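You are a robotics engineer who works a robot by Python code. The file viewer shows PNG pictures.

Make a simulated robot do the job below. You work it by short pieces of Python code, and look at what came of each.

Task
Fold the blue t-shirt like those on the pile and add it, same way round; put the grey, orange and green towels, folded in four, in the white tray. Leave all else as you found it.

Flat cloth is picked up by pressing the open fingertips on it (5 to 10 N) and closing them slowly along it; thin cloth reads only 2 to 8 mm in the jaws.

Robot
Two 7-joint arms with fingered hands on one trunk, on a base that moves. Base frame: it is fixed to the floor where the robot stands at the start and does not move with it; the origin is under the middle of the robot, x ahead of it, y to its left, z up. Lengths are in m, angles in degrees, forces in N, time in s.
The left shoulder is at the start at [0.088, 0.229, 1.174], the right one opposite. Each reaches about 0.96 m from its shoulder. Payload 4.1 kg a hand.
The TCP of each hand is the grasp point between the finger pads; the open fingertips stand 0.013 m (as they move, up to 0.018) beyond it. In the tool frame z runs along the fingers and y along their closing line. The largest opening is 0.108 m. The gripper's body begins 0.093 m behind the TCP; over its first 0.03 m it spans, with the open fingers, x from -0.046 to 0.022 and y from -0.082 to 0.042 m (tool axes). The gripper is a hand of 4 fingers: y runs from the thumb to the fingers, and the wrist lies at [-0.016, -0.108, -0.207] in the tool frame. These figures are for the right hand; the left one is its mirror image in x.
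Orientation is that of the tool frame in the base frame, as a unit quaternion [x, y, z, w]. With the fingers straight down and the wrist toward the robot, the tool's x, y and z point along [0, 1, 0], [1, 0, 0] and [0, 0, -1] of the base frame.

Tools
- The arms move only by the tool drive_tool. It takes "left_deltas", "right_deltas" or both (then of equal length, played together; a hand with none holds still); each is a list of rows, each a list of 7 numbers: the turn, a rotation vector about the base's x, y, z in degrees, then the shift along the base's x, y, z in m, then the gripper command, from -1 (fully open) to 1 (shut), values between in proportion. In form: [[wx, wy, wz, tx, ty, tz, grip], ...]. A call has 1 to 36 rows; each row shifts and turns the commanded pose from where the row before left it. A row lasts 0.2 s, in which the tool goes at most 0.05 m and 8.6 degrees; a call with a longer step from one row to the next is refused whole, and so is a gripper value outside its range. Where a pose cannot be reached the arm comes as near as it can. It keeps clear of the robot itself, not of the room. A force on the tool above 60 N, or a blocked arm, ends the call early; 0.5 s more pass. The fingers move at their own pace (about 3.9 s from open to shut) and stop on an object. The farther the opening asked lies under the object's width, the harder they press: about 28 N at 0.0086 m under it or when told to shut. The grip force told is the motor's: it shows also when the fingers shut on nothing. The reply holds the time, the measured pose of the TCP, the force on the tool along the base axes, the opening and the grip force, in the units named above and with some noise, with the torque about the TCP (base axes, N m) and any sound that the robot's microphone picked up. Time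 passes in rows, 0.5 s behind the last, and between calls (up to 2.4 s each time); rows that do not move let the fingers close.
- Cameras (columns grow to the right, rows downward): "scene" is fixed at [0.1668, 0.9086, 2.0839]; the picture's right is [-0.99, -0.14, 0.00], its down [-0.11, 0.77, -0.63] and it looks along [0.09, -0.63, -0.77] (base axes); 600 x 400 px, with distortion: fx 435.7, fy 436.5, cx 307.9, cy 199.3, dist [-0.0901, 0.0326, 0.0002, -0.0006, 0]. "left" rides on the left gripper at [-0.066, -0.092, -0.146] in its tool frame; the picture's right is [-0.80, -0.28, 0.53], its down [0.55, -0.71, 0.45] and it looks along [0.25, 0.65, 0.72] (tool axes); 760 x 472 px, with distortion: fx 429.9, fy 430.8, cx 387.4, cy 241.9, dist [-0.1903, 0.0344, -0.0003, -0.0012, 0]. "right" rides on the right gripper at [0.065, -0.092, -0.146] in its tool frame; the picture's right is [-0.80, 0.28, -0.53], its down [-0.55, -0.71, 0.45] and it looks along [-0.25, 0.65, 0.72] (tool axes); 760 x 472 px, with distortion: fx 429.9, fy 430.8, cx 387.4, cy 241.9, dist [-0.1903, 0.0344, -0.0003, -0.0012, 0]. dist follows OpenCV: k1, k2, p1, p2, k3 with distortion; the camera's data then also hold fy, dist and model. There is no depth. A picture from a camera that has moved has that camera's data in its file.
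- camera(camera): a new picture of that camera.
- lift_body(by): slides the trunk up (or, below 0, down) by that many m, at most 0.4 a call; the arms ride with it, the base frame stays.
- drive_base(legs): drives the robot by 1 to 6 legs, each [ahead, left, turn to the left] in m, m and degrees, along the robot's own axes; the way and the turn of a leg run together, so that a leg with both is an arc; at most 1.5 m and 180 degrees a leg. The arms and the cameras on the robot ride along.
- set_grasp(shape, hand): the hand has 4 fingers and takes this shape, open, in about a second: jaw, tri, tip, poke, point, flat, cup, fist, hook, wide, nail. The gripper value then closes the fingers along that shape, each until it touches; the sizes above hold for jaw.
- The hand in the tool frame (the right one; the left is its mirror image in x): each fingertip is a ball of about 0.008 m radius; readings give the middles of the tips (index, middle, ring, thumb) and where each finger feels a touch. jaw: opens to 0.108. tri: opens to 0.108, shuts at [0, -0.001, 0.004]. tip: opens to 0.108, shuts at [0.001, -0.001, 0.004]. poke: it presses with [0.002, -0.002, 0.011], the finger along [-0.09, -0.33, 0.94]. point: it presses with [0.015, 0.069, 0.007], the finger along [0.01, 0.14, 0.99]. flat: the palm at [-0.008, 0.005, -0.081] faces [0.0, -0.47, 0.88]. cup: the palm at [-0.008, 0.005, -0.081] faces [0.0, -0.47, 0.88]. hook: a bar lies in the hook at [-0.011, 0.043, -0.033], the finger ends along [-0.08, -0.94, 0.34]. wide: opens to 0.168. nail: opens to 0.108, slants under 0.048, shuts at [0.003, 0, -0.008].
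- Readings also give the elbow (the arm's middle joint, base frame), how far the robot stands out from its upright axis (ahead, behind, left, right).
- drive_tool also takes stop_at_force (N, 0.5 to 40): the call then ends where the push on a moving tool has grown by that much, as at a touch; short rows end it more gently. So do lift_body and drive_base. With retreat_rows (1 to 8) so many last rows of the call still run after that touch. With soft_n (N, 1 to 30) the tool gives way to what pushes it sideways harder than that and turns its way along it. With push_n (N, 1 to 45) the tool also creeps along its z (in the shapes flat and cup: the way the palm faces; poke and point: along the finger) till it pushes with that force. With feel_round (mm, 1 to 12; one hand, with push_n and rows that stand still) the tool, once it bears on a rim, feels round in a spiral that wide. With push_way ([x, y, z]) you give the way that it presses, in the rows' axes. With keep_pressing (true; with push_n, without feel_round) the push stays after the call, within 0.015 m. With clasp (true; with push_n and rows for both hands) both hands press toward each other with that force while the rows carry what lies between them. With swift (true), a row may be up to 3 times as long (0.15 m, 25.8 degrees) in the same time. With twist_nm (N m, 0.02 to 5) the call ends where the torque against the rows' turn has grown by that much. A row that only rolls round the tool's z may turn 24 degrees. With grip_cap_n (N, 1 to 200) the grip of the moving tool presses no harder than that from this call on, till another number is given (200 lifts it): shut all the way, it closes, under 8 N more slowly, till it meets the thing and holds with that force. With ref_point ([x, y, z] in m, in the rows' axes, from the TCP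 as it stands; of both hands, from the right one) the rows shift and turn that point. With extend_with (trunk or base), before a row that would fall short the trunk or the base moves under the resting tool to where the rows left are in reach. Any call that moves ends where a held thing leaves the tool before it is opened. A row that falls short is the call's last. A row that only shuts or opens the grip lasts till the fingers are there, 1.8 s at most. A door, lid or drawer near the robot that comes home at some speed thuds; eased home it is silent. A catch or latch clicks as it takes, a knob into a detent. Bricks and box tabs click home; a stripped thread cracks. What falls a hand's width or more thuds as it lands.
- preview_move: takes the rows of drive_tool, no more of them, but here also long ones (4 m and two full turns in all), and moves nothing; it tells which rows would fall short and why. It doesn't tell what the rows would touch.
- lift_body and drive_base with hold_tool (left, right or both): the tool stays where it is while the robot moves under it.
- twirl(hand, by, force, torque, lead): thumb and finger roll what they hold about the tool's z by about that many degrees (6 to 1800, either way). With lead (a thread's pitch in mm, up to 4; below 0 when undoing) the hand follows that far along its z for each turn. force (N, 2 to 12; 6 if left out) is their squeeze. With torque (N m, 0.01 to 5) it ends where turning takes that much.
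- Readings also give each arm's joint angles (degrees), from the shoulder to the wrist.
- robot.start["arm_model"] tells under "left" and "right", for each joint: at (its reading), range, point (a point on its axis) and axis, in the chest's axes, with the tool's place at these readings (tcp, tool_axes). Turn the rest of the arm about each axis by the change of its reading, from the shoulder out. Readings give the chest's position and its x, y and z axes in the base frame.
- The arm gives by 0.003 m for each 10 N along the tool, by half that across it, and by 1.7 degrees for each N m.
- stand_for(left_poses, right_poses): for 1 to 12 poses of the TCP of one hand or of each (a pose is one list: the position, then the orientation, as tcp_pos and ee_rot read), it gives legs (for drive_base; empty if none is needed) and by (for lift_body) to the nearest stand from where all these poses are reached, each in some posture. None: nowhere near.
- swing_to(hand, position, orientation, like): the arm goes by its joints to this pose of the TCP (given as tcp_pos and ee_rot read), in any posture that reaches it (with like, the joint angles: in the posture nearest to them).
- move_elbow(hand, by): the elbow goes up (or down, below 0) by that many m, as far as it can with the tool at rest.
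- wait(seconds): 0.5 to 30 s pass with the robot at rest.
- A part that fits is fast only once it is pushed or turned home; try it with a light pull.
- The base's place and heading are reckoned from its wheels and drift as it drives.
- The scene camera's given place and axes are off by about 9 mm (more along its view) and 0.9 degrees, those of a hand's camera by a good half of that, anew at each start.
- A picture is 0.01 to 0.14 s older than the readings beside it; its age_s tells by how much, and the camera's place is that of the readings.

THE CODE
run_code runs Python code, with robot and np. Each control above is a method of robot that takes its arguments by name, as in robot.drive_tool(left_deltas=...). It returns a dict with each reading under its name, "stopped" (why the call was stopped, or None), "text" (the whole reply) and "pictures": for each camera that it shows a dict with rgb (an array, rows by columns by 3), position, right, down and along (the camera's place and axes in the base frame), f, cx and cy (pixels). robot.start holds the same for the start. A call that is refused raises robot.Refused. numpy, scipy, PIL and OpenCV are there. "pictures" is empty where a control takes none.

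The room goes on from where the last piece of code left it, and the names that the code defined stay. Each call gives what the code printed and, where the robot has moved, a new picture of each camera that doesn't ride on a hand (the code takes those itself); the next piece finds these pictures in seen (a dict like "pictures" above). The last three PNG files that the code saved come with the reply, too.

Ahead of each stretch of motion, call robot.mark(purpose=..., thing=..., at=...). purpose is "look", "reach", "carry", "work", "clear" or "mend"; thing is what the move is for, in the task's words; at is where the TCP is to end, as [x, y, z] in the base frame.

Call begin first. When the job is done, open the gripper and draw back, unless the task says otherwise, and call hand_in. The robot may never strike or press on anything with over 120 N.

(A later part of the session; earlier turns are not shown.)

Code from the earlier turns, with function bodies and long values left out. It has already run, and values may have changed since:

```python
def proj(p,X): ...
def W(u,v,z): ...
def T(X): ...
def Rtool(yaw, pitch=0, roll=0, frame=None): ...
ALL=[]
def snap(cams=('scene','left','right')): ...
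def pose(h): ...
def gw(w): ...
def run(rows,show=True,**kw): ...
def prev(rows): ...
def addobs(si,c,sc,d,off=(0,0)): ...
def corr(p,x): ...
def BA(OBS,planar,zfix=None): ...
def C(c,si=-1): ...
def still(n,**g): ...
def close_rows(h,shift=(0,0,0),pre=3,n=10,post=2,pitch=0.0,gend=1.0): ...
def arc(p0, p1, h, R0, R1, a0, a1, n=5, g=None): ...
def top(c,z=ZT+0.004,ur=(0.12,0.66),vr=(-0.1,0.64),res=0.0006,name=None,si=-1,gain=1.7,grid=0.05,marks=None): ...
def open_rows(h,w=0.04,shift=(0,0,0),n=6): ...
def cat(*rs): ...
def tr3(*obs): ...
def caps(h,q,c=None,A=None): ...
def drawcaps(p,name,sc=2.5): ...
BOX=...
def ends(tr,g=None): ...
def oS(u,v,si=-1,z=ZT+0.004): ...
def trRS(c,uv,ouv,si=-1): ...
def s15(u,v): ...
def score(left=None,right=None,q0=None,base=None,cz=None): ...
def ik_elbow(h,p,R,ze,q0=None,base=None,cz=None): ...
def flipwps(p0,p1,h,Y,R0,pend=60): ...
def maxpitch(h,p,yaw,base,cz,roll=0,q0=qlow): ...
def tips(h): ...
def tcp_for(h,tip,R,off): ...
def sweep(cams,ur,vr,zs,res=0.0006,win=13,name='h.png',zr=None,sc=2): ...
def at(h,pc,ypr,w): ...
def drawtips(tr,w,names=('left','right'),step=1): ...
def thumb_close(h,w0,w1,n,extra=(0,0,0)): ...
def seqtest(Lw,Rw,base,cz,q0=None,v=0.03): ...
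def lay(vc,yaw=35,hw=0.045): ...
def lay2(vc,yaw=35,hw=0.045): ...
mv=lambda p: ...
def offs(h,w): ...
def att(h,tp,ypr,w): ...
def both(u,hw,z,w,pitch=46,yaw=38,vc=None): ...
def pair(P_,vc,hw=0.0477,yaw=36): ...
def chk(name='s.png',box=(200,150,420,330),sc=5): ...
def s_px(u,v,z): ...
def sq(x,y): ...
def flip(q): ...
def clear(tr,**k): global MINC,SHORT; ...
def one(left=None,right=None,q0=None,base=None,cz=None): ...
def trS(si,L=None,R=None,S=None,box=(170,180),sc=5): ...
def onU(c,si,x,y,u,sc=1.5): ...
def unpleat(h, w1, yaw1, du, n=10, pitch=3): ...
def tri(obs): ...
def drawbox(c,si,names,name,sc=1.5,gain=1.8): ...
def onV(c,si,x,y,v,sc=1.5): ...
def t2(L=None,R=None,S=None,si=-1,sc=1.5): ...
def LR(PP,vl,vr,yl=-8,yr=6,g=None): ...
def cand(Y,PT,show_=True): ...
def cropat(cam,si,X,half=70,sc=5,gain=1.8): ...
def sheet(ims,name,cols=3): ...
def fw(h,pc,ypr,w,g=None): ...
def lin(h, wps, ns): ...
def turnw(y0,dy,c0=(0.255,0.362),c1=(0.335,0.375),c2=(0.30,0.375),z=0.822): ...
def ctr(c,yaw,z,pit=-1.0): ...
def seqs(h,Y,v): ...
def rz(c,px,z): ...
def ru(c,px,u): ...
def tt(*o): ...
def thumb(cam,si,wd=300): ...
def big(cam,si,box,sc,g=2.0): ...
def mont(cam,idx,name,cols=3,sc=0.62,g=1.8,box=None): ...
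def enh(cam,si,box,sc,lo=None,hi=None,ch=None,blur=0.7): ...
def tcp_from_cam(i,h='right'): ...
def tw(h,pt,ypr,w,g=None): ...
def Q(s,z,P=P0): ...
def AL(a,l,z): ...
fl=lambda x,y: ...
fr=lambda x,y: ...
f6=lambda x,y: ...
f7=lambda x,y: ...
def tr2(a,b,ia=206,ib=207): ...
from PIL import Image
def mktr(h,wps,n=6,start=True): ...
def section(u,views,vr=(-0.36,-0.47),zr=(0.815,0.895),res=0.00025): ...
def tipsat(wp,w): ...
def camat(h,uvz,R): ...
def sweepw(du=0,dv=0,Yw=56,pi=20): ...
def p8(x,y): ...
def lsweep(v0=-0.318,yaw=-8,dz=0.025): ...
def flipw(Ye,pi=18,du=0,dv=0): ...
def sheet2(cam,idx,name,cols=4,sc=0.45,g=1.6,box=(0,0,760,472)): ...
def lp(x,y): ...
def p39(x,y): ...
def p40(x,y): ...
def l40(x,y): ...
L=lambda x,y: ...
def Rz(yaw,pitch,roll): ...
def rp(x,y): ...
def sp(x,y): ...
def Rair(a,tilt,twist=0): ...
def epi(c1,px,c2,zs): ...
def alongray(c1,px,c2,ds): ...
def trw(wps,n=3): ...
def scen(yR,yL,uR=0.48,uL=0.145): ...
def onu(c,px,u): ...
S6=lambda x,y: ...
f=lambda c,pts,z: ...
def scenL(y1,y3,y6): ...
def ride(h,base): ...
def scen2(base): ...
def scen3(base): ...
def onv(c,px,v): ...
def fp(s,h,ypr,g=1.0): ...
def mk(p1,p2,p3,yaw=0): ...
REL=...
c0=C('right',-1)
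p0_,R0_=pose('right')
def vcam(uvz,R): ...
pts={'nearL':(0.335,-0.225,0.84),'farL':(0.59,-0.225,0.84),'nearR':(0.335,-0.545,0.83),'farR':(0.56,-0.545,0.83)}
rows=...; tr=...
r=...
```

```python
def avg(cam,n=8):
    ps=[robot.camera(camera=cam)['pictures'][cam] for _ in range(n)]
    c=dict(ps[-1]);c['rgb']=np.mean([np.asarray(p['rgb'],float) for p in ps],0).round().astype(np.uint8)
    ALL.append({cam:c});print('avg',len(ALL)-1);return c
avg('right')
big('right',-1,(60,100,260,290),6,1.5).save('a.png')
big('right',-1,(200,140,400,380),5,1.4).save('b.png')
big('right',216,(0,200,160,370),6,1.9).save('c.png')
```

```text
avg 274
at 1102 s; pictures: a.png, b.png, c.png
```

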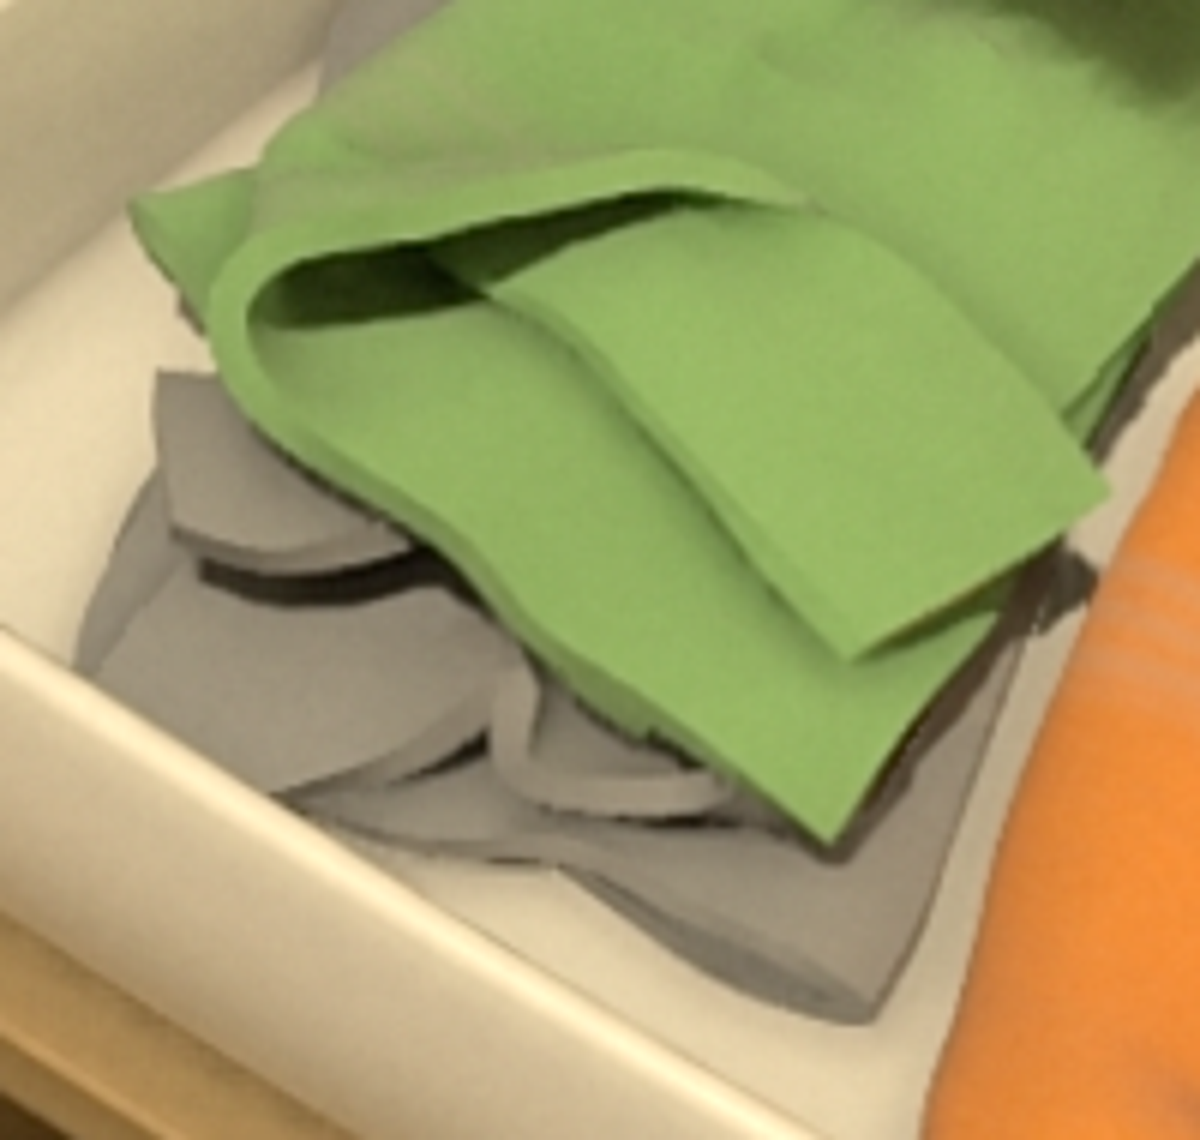

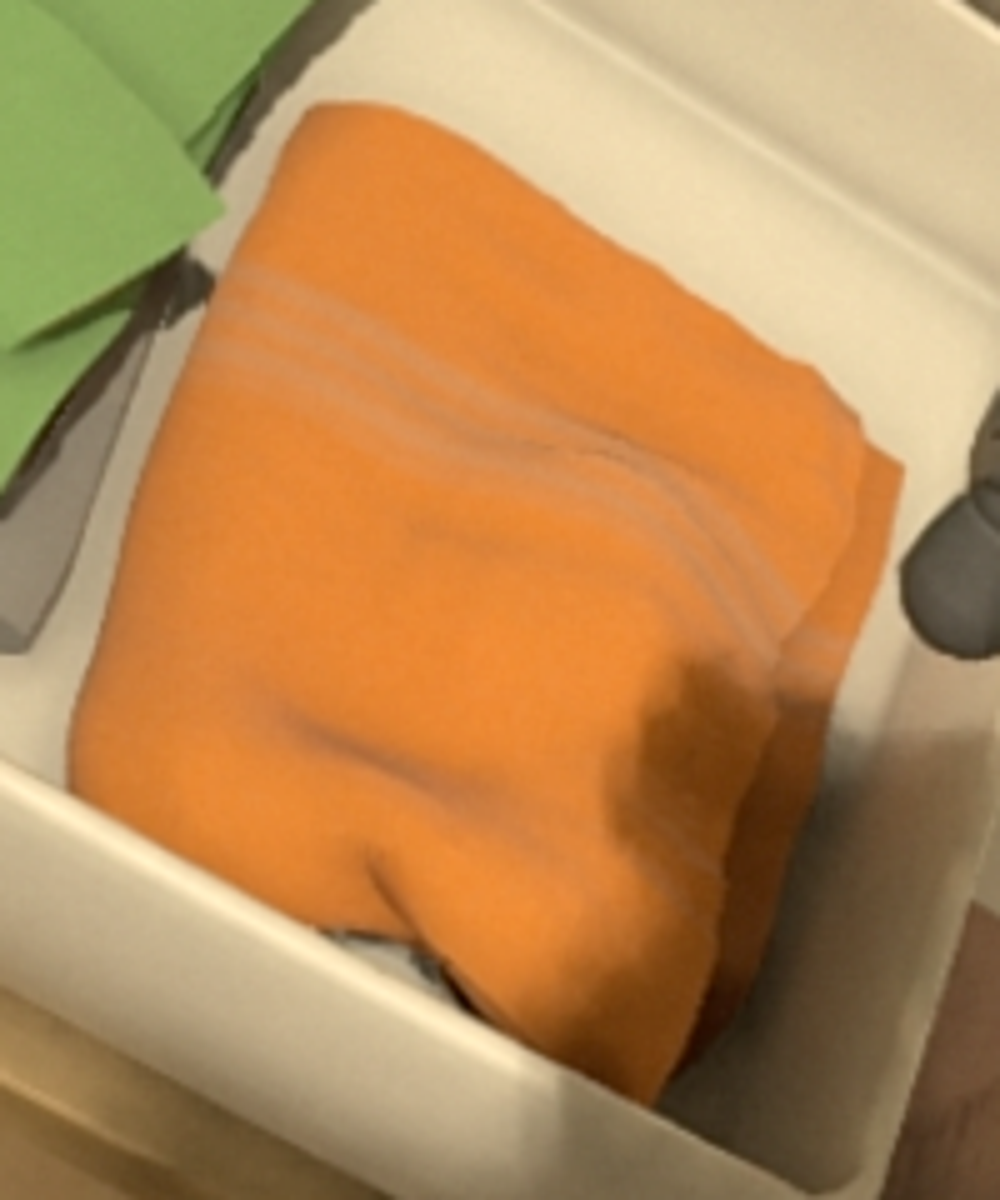

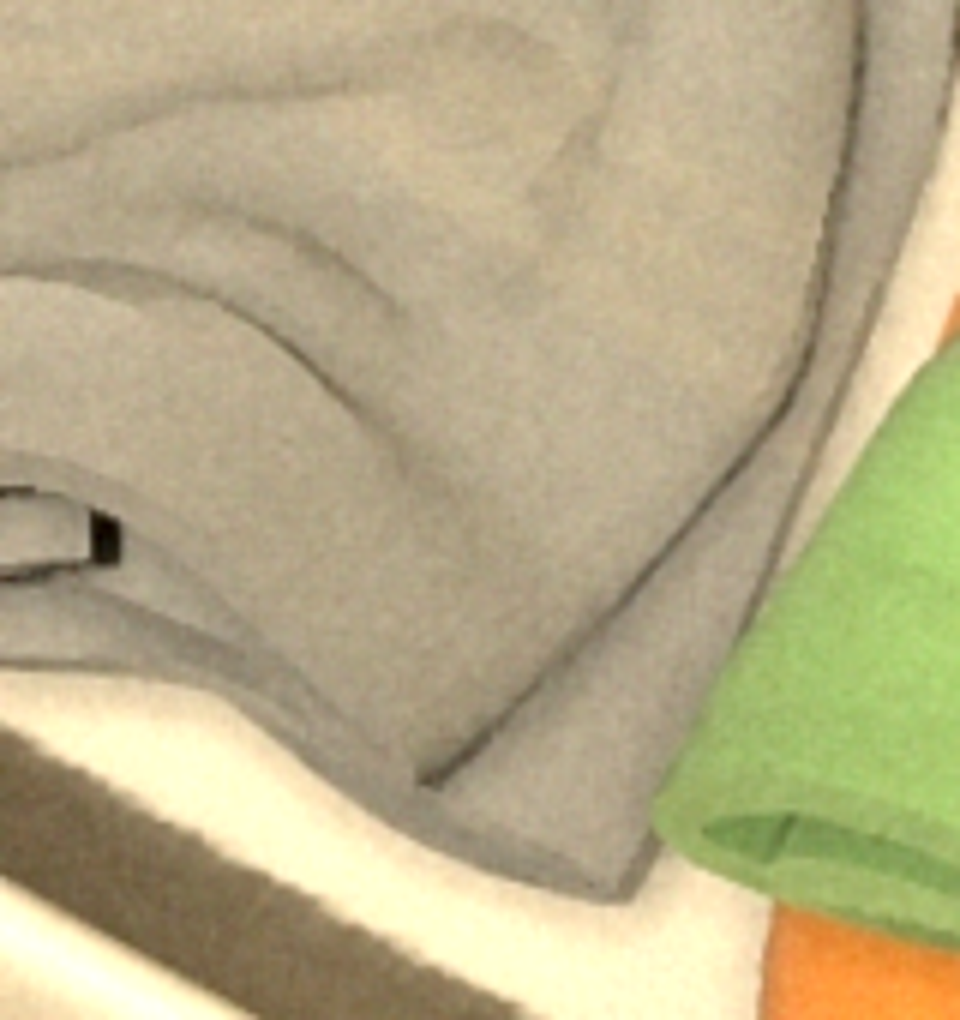

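```python
BOX['shelf']=([0.396,-0.372,1.137],[0.62,0.125,1.157])
def stroke(y,p0,p1,r0,r1,w=0.06,zf=0.876):
    return [fw('right',(0.44,-0.39,0.95),(y,p0,r0),w),fw('right',(0.50,-0.34,0.905),(y,p0,r0),w),fw('right',(0.507,-0.335,zf),(y,p0,r0),w),fw('right',(0.45,-0.335,zf),(y,(p0+p1)/2,(r0+r1)/2),w),fw('right',(0.385,-0.34,zf+0.003),(y,p1,r1),w),fw('right',(0.37,-0.35,0.93),(y,p1,r1),w)]
for y in(0,15,30):
  for p0,p1,r0,r1 in [(0,-18,0,0),(0,-18,15,10),(5,-15,20,10),(0,-18,25,15)]:
    wps=stroke(y,p0,p1,r0,r1); rows,tr=lin('right',wps,[4,3,2,3,3,2]); print(y,p0,p1,r0,r1,end=' '); clear(tr)
```

```text
0 0 -18 0 0 n 18 short {} {('right', 'shelf'): ((-0.009), 'wrist', 7), ('right', 'trayF'): ((0.036), 'fing', 15)} {'right': array([  56.,   59.,  -36.,   86., -113.,   90., -150.])}
0 0 -18 15 10 n 18 short {} {('right', 'shelf'): ((0.017), 'wrist', 7), ('right', 'trayF'): ((0.035), 'fing', 15)} {'right': array([  53.,   62.,  -34.,   84., -105.,   84., -149.])}
0 5 -15 20 10 n 18 short {} {('right', 'shelf'): ((0.047), 'wrist', 7), ('right', 'trayF'): ((0.033), 'fing', 15)} {'right': array([  51.,   63.,  -34.,   87., -106.,   81., -148.])}
0 0 -18 25 15 n 18 short {} {('right', 'shelf'): ((0.043), 'wrist', 12), ('right', 'trayF'): ((0.034), 'fing', 15)} {'right': array([  51.,   63.,  -34.,   83., -101.,   81., -149.])}
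15 0 -18 0 0 n 18 short {} {('right', 'shelf'): ((-0.0), 'wrist', 7), ('right', 'trayF'): ((0.038), 'fing', 15)} {'right': array([  81.,   71.,  -82.,   84.,  -86.,   63., -165.])}
15 0 -18 15 10 n 18 short {'right': ((0.01), (6.7), 9)} {('right', 'shelf'): ((0.019), 'wrist', 7), ('right', 'trayF'): ((0.038), 'fing', 15)} {'right': array([  64.,   68.,  -58.,   80.,  -87.,   71., -167.])}
15 5 -15 20 10 n 18 short {'right': ((0.012), (8.5), 9)} {('right', 'shelf'): ((0.044), 'wrist', 12), ('right', 'trayF'): ((0.037), 'fing', 15)} {'right': array([  62.,   70.,  -56.,   82.,  -88.,   68., -167.])}
15 0 -18 25 15 n 18 short {'right': ((0.015), (10.2), 9)} {('right', 'shelf'): ((0.038), 'wrist', 12), ('right', 'trayF'): ((0.038), 'fing', 15)} {'right': array([  58.,   66.,  -48.,   77.,  -87.,   75., -168.])}
30 0 -18 0 0 n 18 short {'right': ((0.016), (12.2), 4)} {('right', 'shelf'): ((0.016), 'wrist', 7), ('right', 'trayF'): ((0.033), 'fing', 15)} {'right': array([  78.,   71.,  -78.,   87.,  -90.,   64., -171.])}
30 0 -18 15 10 n 18 short {'right': ((0.027), (18.9), 9)} {('right', 'shelf'): ((0.021), 'wrist', 7), ('right', 'trayF'): ((0.033), 'fing', 15)} {'right': array([  65.,   69.,  -58.,   83.,  -90.,   72., -171.])}
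30 5 -15 20 10 n 18 short {'right': ((0.029), (21.1), 9)} {('right', 'shelf'): ((0.04), 'wrist', 7), ('right', 'trayF'): ((0.032), 'fing', 15)} {'right': array([  63.,   70.,  -57.,   85.,  -90.,   68., -171.])}
30 0 -18 25 15 n 18 short {'right': ((0.034), (22.8), 9)} {('right', 'shelf'): ((0.027), 'wrist', 7), ('right', 'trayF'): ((0.032), 'fing', 15)} {'right': array([  59.,   66.,  -49.,   80.,  -90.,   76., -171.])}
at 1102 s; pictures: none, as the robot has not moved
```

```python
pre=[fw('right',(0.42,-0.44,0.985),(0,0,9),0.08),fw('right',(0.475,-0.375,0.935),(0,-4,15),0.10)]
rest=[fw('right',(0.505,-0.338,0.90),(0,-6,16),0.10),fw('right',(0.507,-0.335,0.876),(0,-7,16),0.10),fw('right',(0.45,-0.335,0.876),(0,-14,13),0.085),fw('right',(0.385,-0.34,0.879),(0,-22,10),0.065),fw('right',(0.37,-0.35,0.93),(0,-18,8),0.065)]
rows,tr=lin('right',pre+rest,[4,4,3,2,4,4,3]); clear(tr); r=prev(rows)
if MINC>0.012 and 'every row' in r['text']:
    robot.mark(purpose='mend',thing='green towel',at=list(map(float,W(*rest[1][0]))))
    rows,tr=lin('right',pre,[4,4]); r=run(rows)
    P=snap(); avg('right',6)
    big('right',-1,(0,0,560,472),2.2,1.7).save('r.png')
```

```text
n 25 short {} {('right', 'shelf'): ((0.008), 'wrist', 11), ('right', 'trayF'): ((0.035), 'fing', 21)} {'right': array([  53.,   62.,  -35.,   85., -106.,   85., -149.])}
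24 rows; every row is in reach
right fingertips at the last pose, as now bent (base frame): [[0.453, -0.213, 0.932], [0.457, -0.23, 0.929], [0.464, -0.247, 0.93], [0.389, -0.247, 0.954]]
at 1102 s; pictures: scene
```

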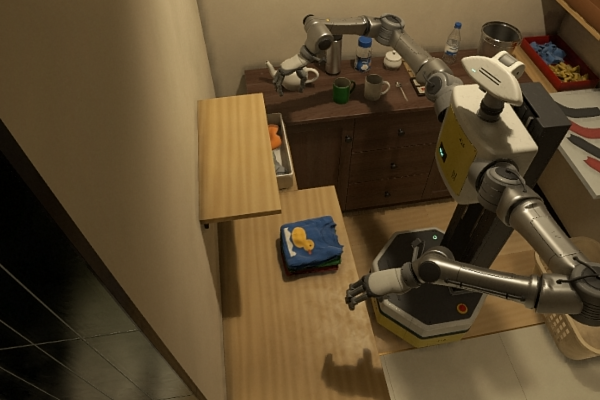

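```python
pre=[fw('right',(0.42,-0.44,0.985),(0,0,11),0.08),fw('right',(0.475,-0.375,0.935),(0,-3,20),0.10)]
for ro,p in((22,-5),(26,-5),(24,-3)):
    rest=[fw('right',(0.503,-0.340,0.90),(0,p,ro),0.10),fw('right',(0.505,-0.337,0.878),(0,p-1,ro),0.10),fw('right',(0.45,-0.337,0.878),(0,-13,ro-4),0.085),fw('right',(0.385,-0.34,0.879),(0,-22,12),0.065),fw('right',(0.37,-0.35,0.93),(0,-18,8),0.065)]
    rows,tr=lin('right',pre+rest,[4,4,3,2,4,4,3]); clear(tr)
    print([np.round(tipsat(w_,ww),3).tolist() for w_,ww in zip(rest[1:4],(0.10,0.085,0.065))])
```

```text
n 25 short {} {('right', 'shelf'): ((0.03), 'wrist', 11), ('right', 'trayF'): ((0.035), 'fing', 21)} {'right': array([  54.,   62.,  -36.,   85., -106.,   85., -149.])}
[[[0.505, -0.328, 0.882], [0.505, -0.346, 0.874], [0.391, -0.343, 0.89]], [[0.45, -0.328, 0.881], [0.45, -0.346, 0.875], [0.353, -0.342, 0.901]], [[0.386, -0.331, 0.881], [0.385, -0.349, 0.877], [0.311, -0.344, 0.91]]]
n 25 short {} {('right', 'shelf'): ((0.034), 'wrist', 21), ('right', 'trayF'): ((0.035), 'fing', 21)} {'right': array([  54.,   62.,  -36.,   85., -106.,   85., -149.])}
[[[0.505, -0.329, 0.882], [0.505, -0.346, 0.874], [0.391, -0.343, 0.889]], [[0.45, -0.328, 0.882], [0.45, -0.346, 0.874], [0.353, -0.342, 0.9]], [[0.386, -0.331, 0.881], [0.385, -0.349, 0.877], [0.311, -0.344, 0.91]]]
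n 25 short {} {('right', 'shelf'): ((0.033), 'wrist', 19), ('right', 'trayF'): ((0.035), 'fing', 21)} {'right': array([  54.,   62.,  -36.,   85., -106.,   85., -149.])}
[[[0.505, -0.328, 0.882], [0.505, -0.346, 0.874], [0.391, -0.343, 0.885]], [[0.45, -0.328, 0.881], [0.45, -0.346, 0.875], [0.353, -0.342, 0.9]], [[0.386, -0.331, 0.881], [0.385, -0.349, 0.877], [0.311, -0.344, 0.91]]]
at 1102 s; pictures: none, as the robot has not moved
```

```python
rows,tr=lin('right',pre,[4,4]); clear(tr); r=prev(rows)
if MINC>0.012 and 'every row' in r['text']:
    robot.mark(purpose='mend',thing='green towel',at=list(map(float,W(0.45,-0.337,0.885))))
    r=run(rows)
    avg('right',6)
    big('right',-1,(0,0,560,472),2.2,1.7).save('r.png')
```

```text
n 9 short {} {('right', 'shelf'): ((0.047), 'cam', 8)} {'right': array([  48.,   59.,  -28.,   74., -103.,   65., -160.])}
8 rows; every row is in reach
right fingertips at the last pose, as now bent (base frame): [[0.544, -0.21, 0.939], [0.548, -0.227, 0.932], [0.555, -0.244, 0.93], [0.476, -0.245, 0.939]]
t=1104.2 stopped=None
 L uvz=[0.1914 0.3549 0.9967] w=0.0770 gf=0.1 F=[-1.7 -0.5 -1.4] q=[  99  113 -104  131 -123   39 -122] elb=[-0.22  0.55  1.28]
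 R uvz=[ 0.4182 -0.3745  0.9415] w=0.1010 gf=0.1 F=[-1.   0.   1.7] q=[  47   59  -27   75 -104   66 -160] elb=[ 0.01 -0.57  1.06]
 base uv=[-0.307 -0.048] hd=17.5 chest z=1.155
avg 275
at 1104 s; pictures: scene, r.png
```

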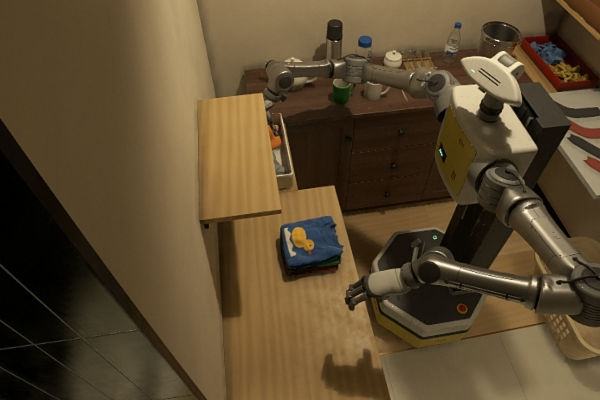

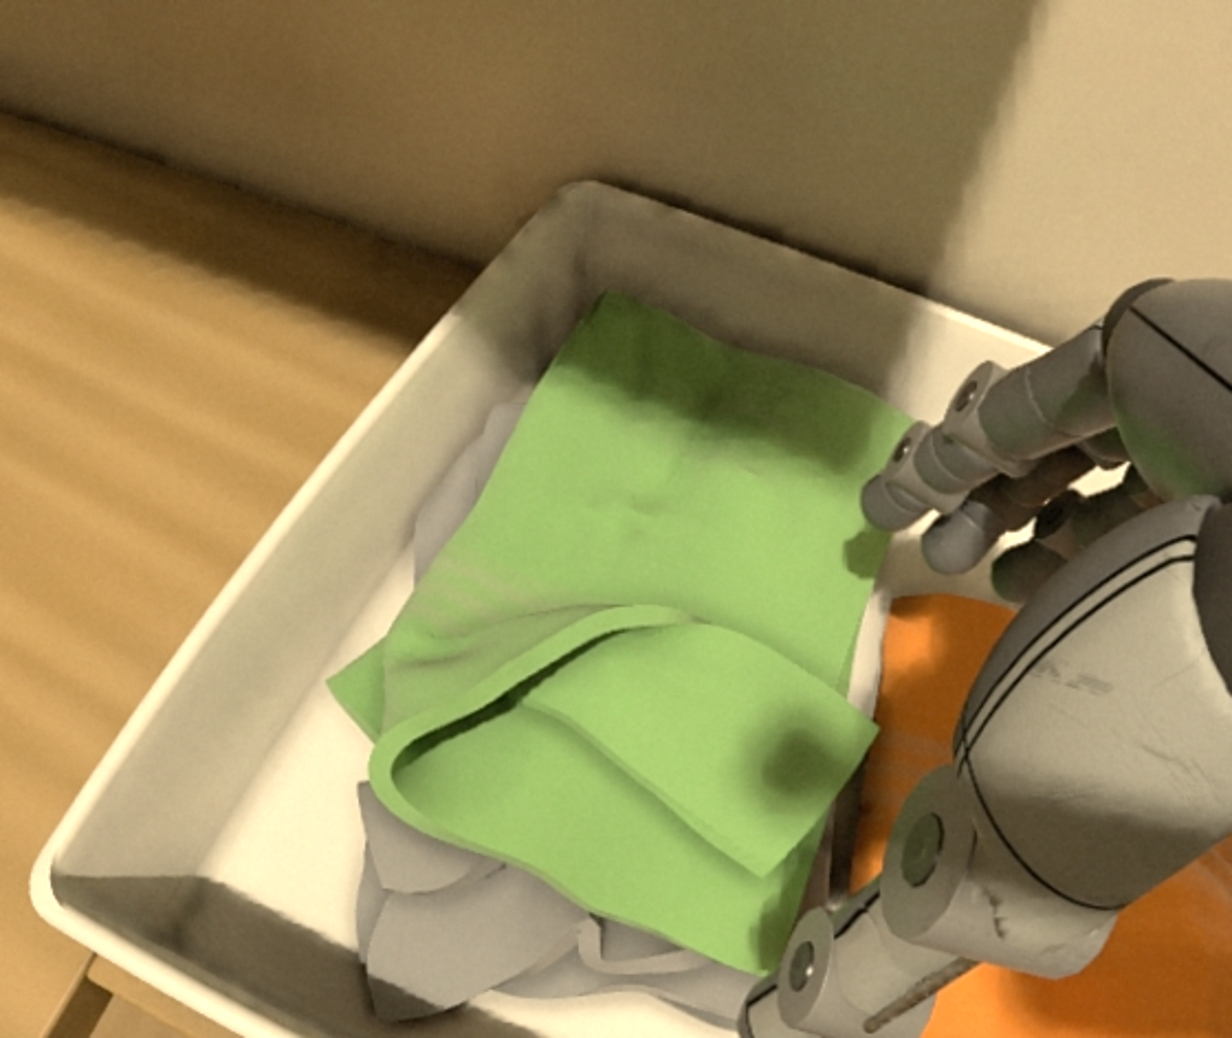

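```python
A=lambda x,y:('right',274,60+x/6,100+y/6)
Bv=lambda x,y:('right',275,x/2.2,y/2.2)
for n,a,b in [('flap corner',(1110,493),(878,728)),('crease R',(850,660),(765,876)),('crease L',(495,292),(525,702)),('hem twist',(808,205),(695,622)),('2nd corner',(832,845),(768,975)),('left lower corner',(130,205),(328,683)),('grey corner',(157,370),(358,783)),('grey J',(495,690),(580,922))]:
    print(n,tri([A(*a),Bv(*b)]))
print('spine L',tri([('right',273,445/2.3,113/2.3),Bv(607,292)]))
print('rim FL',tri([('right',273,433/2.3,33/2.3),Bv(585,180)]))
print('grey farL',tri([('right',273,347/2.3,173/2.3),Bv(497,404)]))
print('stripe',tri([('right',273,262/2.3,265/2.3),Bv(448,548)]))
```

```text
flap corner (array([ 0.453, -0.384,  0.865]), [0.0003, 0.0003])
crease R (array([ 0.404, -0.369,  0.861]), [0.0004, 0.0004])
crease L (array([ 0.42 , -0.293,  0.867]), [0.0003, 0.0003])
hem twist (array([ 0.449, -0.327,  0.89 ]), [0.0017, 0.0017])
2nd corner (array([ 0.384, -0.381,  0.847]), [0.0006, 0.0006])
left lower corner (array([ 0.406, -0.236,  0.854]), [0.0007, 0.0007])
grey corner (array([ 0.385, -0.26 ,  0.854]), [0.0003, 0.0003])
grey J (array([ 0.378, -0.328,  0.844]), [0.0008, 0.0008])
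spine L (array([ 0.566, -0.244,  0.874]), [0.0002, 0.0002])
rim FL (array([ 0.604, -0.21 ,  0.886]), [0.004, 0.004])
grey farL (array([ 0.522, -0.224,  0.848]), [0.0002, 0.0002])
stripe (array([ 0.481, -0.217,  0.808]), [0.0049, 0.0049])
at 1104 s; pictures: none, as the robot has not moved
```

```python
ST_=[(fw('right',(0.490,-0.350,0.90),(0,-5,21),0.10),0.10),(fw('right',(0.487,-0.345,0.877),(0,-7,21),0.10),0.10),(fw('right',(0.45,-0.345,0.875),(0,-15,18),0.095),0.095),(fw('right',(0.41,-0.345,0.872),(0,-21,14),0.09),0.09),(fw('right',(0.368,-0.347,0.869),(0,-23,11),0.085),0.085),(fw('right',(0.362,-0.36,0.915),(0,-18,9),0.08),0.08),(((0.31,-0.43,1.0),Rtool(0,-3,6),gw(0.07)),0.07)]
print([np.round(tipsat(w_,ww),3).tolist() for w_,ww in ST_[1:6]])
rows,tr=lin('right',[w_ for w_,_ in ST_],[3,2,3,3,3,3,4]); clear(tr); r=prev(rows)
if MINC>0.012 and 'every row' in r['text']:
    r=run(rows)
    avg('right',6)
    big('right',-1,(0,0,560,472),2.2,1.6).save('r.png')
    top('right',z=0.85,ur=(0.3,0.62),vr=(-0.58,-0.2),res=0.0004,name='s.png',gain=1.5)
```

```text
[[[0.487, -0.336, 0.88], [0.487, -0.354, 0.874], [0.373, -0.351, 0.891]], [[0.45, -0.336, 0.878], [0.45, -0.354, 0.872], [0.344, -0.351, 0.903]], [[0.41, -0.336, 0.874], [0.41, -0.354, 0.87], [0.312, -0.351, 0.91]], [[0.368, -0.338, 0.871], [0.368, -0.356, 0.867], [0.276, -0.352, 0.909]], [[0.362, -0.351, 0.916], [0.362, -0.37, 0.913], [0.272, -0.365, 0.945]]]
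n 22 short {} {('right', 'shelf'): ((0.031), 'wrist', 10), ('right', 'trayF'): ((0.009), 'fing', 14)} {'right': array([  42.,   77.,  -25.,   97., -104.,   73., -153.])}
21 rows; every row is in reach
right fingertips at the last pose, as now bent (base frame): [[0.476, -0.29, 0.994], [0.482, -0.308, 0.992], [0.488, -0.325, 0.994], [0.372, -0.34, 0.999]]
at 1104 s; pictures: scene
```

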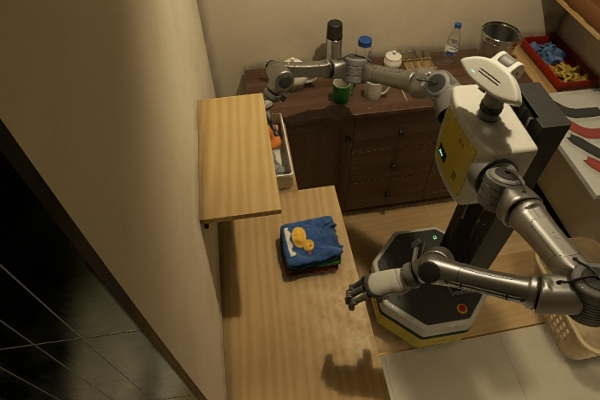

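```python
r=run(rows)
avg('right',6)
big('right',-1,(0,0,560,472),2.2,1.6).save('r.png')
top('right',z=0.85,ur=(0.3,0.62),vr=(-0.58,-0.2),res=0.0004,name='s.png',gain=1.5)
```

```text
t=1109.0 stopped=None
 L uvz=[0.1919 0.3548 0.9965] w=0.0770 gf=0.0 F=[-0.6 -0.9 -1.9] q=[  99  113 -104  130 -123   39 -122] elb=[-0.22  0.55  1.28]
 R uvz=[ 0.3097 -0.4299  0.9996] w=0.0686 gf=0.1 F=[-0.1  0.7 -1. ] q=[  42   78  -25   97 -103   72 -152] elb=[-0.07 -0.64  1.14]
 base uv=[-0.307 -0.048] hd=17.5 chest z=1.155
avg 276
at 1109 s; pictures: scene, r.png, s.png
```

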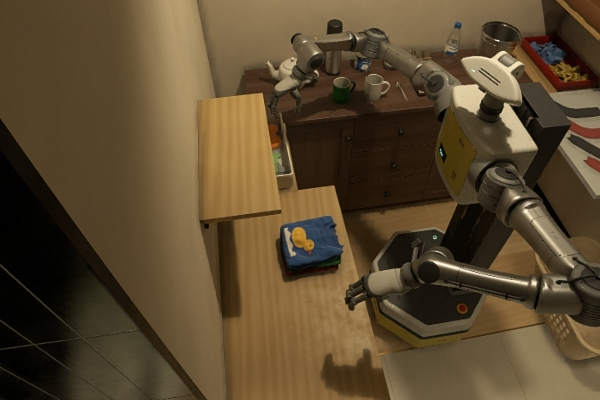

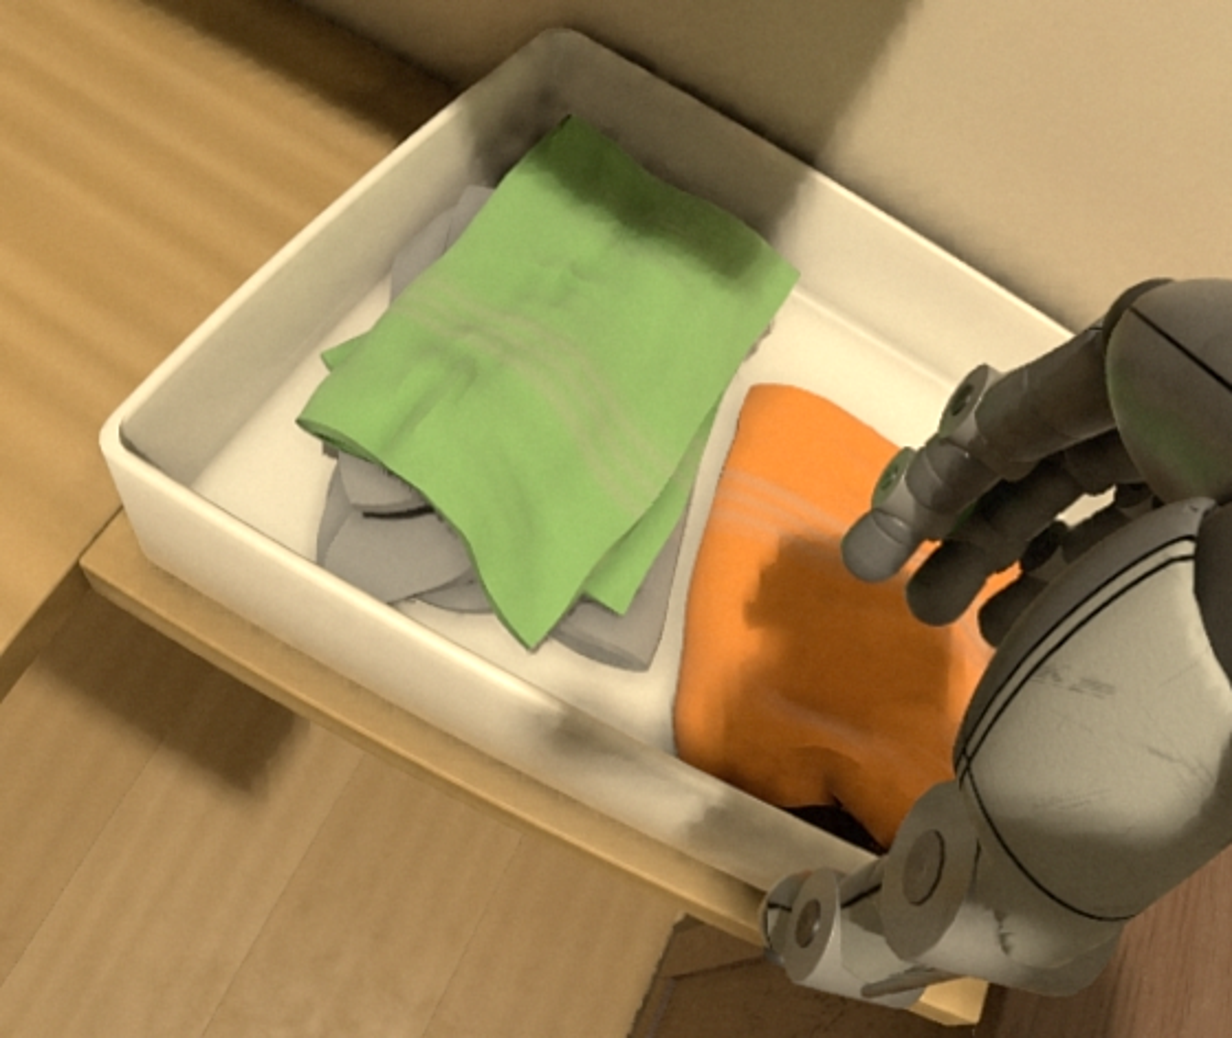

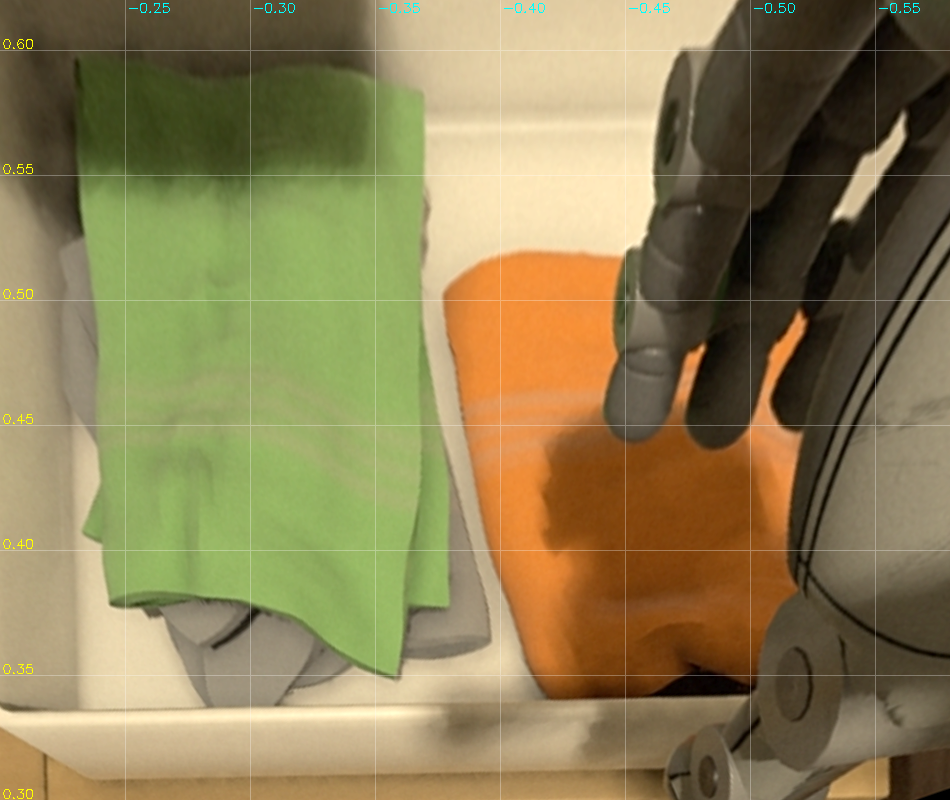

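```python
c0=C('right',-1);p0_,R0_=pose('right')
pts={'nearL':(0.34,-0.42,0.84),'farL':(0.52,-0.39,0.84),'nearR':(0.345,-0.53,0.83),'farR':(0.513,-0.53,0.83),'bump':(0.46,-0.48,0.85)}
for uvz,ypr in [((0.45,-0.56,0.98),(0,-10,0)),((0.46,-0.57,0.97),(-10,-8,5)),((0.47,-0.58,0.97),(-15,-5,10)),((0.44,-0.57,0.96),(-10,-5,15)),((0.48,-0.57,0.96),(-20,-10,0))]:
    c=vcam(uvz,Rtool(*ypr)); print(uvz,ypr,T(c['position']).round(2),{k:np.round(np.array(proj(c,W(*v))).ravel()[:2]).tolist() for k,v in pts.items()})
    rows,tr=lin('right',[(uvz,Rtool(*ypr),gw(0.07))],[6]); clear(tr)
```

```text
(0.45, -0.56, 0.98) (0, -10, 0) [ 0.38 -0.49  1.14] {'nearL': [21.0, 389.0], 'farL': [152.0, 147.0], 'nearR': [182.0, 472.0], 'farR': [300.0, 263.0], 'bump': [209.0, 278.0]}
n 7 short {'right': ((0.014), (8.6), 6)} {} {'right': array([  76.,   72.,  -74.,   56.,  -90.,   59., -171.])}
(0.46, -0.57, 0.97) (-10, -8, 5) [ 0.4  -0.51  1.13] {'nearL': [19.0, 474.0], 'farL': [101.0, 195.0], 'nearR': [203.0, 521.0], 'farR': [280.0, 282.0], 'bump': [186.0, 318.0]}
n 7 short {'right': ((0.007), (3.8), 6)} {} {'right': array([  70.,   68.,  -64.,   48.,  -90.,   60., -171.])}
(0.47, -0.58, 0.97) (-15, -5, 10) [ 0.4  -0.52  1.13] {'nearL': [16.0, 542.0], 'farL': [75.0, 249.0], 'nearR': [213.0, 565.0], 'farR': [264.0, 313.0], 'bump': [171.0, 362.0]}
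n 7 short {'right': ((0.004), (1.9), 6)} {} {'right': array([  66.,   67.,  -56.,   44.,  -90.,   59., -171.])}
(0.44, -0.57, 0.96) (-10, -5, 15) [ 0.37 -0.53  1.13] {'nearL': [62.0, 475.0], 'farL': [134.0, 215.0], 'nearR': [244.0, 521.0], 'farR': [309.0, 282.0], 'bump': [219.0, 317.0]}
n 7 short {'right': ((0.006), (3.5), 6)} {} {'right': array([  57.,   70.,  -45.,   53.,  -90.,   60., -171.])}
(0.48, -0.57, 0.96) (-20, -10, 0) [ 0.44 -0.49  1.12] {'nearL': [5.0, 557.0], 'farL': [42.0, 225.0], 'nearR': [214.0, 556.0], 'farR': [254.0, 294.0], 'bump': [161.0, 355.0]}
n 7 short {} {} {'right': array([  71.,   58.,  -50.,   34., -108.,   69., -171.])}
at 1109 s; pictures: none, as the robot has not moved
```

```python
print('teapot',[rz(C('scene',273),p,z).round(2) for p,z in [((292,85),0.83),((292,60),0.97)]])
BOX['teapot']=([0.12,-0.95,0.8],[0.40,-0.72,0.98])
uvz,ypr=(0.44,-0.55,0.965),(-15,-6,0)
c=vcam(uvz,Rtool(*ypr)); print(T(c['position']).round(2),{k:np.round(np.array(proj(c,W(*v))).ravel()[:2]).tolist() for k,v in pts.items()})
rows,tr=lin('right',[(uvz,Rtool(*ypr),gw(0.07))],[7]); clear(tr); r=prev(rows)
if MINC>0.02 and 'every row' in r['text']:
    robot.mark(purpose='look',thing='orange towel',at=list(map(float,W(*uvz))))
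    r=run(rows)
    avg('right',8)
    big('right',-1,(0,100,420,472),2.8,1.4).save('r.png')
```

```text
teapot [array([ 0.23, -0.85,  0.83]), array([ 0.23, -0.84,  0.97])]
[ 0.38 -0.47  1.12] {'nearL': [43.0, 473.0], 'farL': [106.0, 177.0], 'nearR': [235.0, 504.0], 'farR': [291.0, 261.0], 'bump': [207.0, 300.0]}
n 8 short {} {} {'right': array([  58.,   64.,  -34.,   58., -116.,   73., -165.])}
7 rows; every row is in reach
right fingertips at the last pose, as now bent (base frame): [[0.627, -0.38, 0.956], [0.627, -0.399, 0.957], [0.629, -0.416, 0.961], [0.545, -0.397, 0.966]]
t=1111.5 stopped=None
 L uvz=[0.1914 0.3545 0.9968] w=0.0770 gf=0.0 F=[-0.4  0.6 -1.7] q=[  99  113 -104  131 -123   39 -122] elb=[-0.22  0.55  1.28]
 R uvz=[ 0.44   -0.5496  0.9649] w=0.0706 gf=0.1 F=[-1.1  0.  -0.5] q=[  57   65  -33   59 -116   73 -164] elb=[ 0.02 -0.58  1.12]
 base uv=[-0.307 -0.048] hd=17.5 chest z=1.155
avg 277
at 1111 s; pictures: scene, r.png
```

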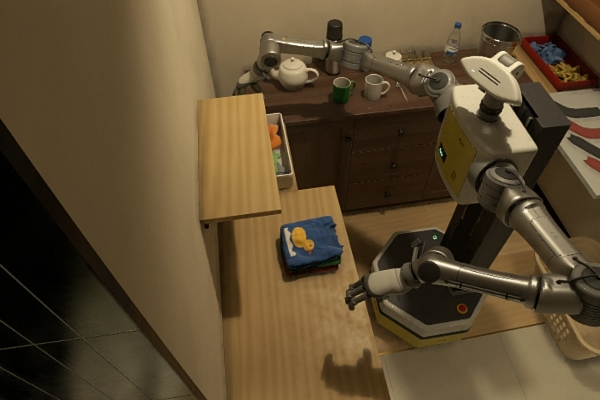

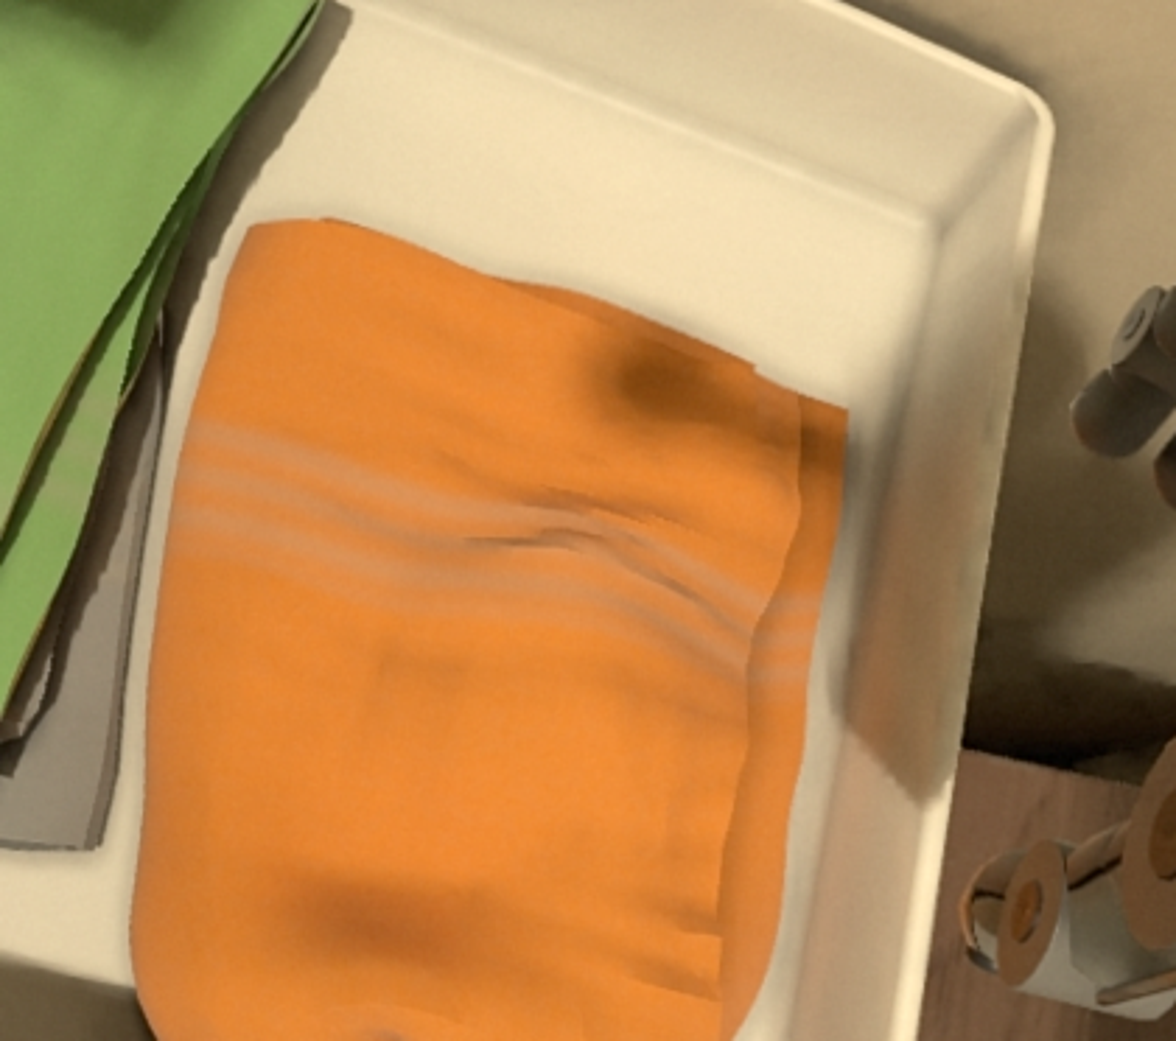

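```python
def enh(cam,si,box,sc,lo=2,hi=98,ch=None):
    a=np.asarray(C(cam,si)['rgb'],float)[box[1]:box[3],box[0]:box[2]]
    g=a[...,0]*0.6+a[...,1]*0.4
    m=(a[...,0]>1.6*a[...,2]+10)
    l,h=np.percentile(g[m],[lo,hi]); o=np.clip((g-l)/(h-l),0,1)*255
    im=Image.fromarray(o.astype(np.uint8));return im.resize((int(im.width*sc),int(im.height*sc)),Image.BICUBIC)
big('right',277,(160,170,320,290),7.5,1.3).save('a.png')
enh('right',277,(160,170,320,290),7.5).save('b.png')
enh('right',274,(290,170,400,280),9).save('c.png')
```

```text
at 1111 s; pictures: a.png, b.png, c.png
```

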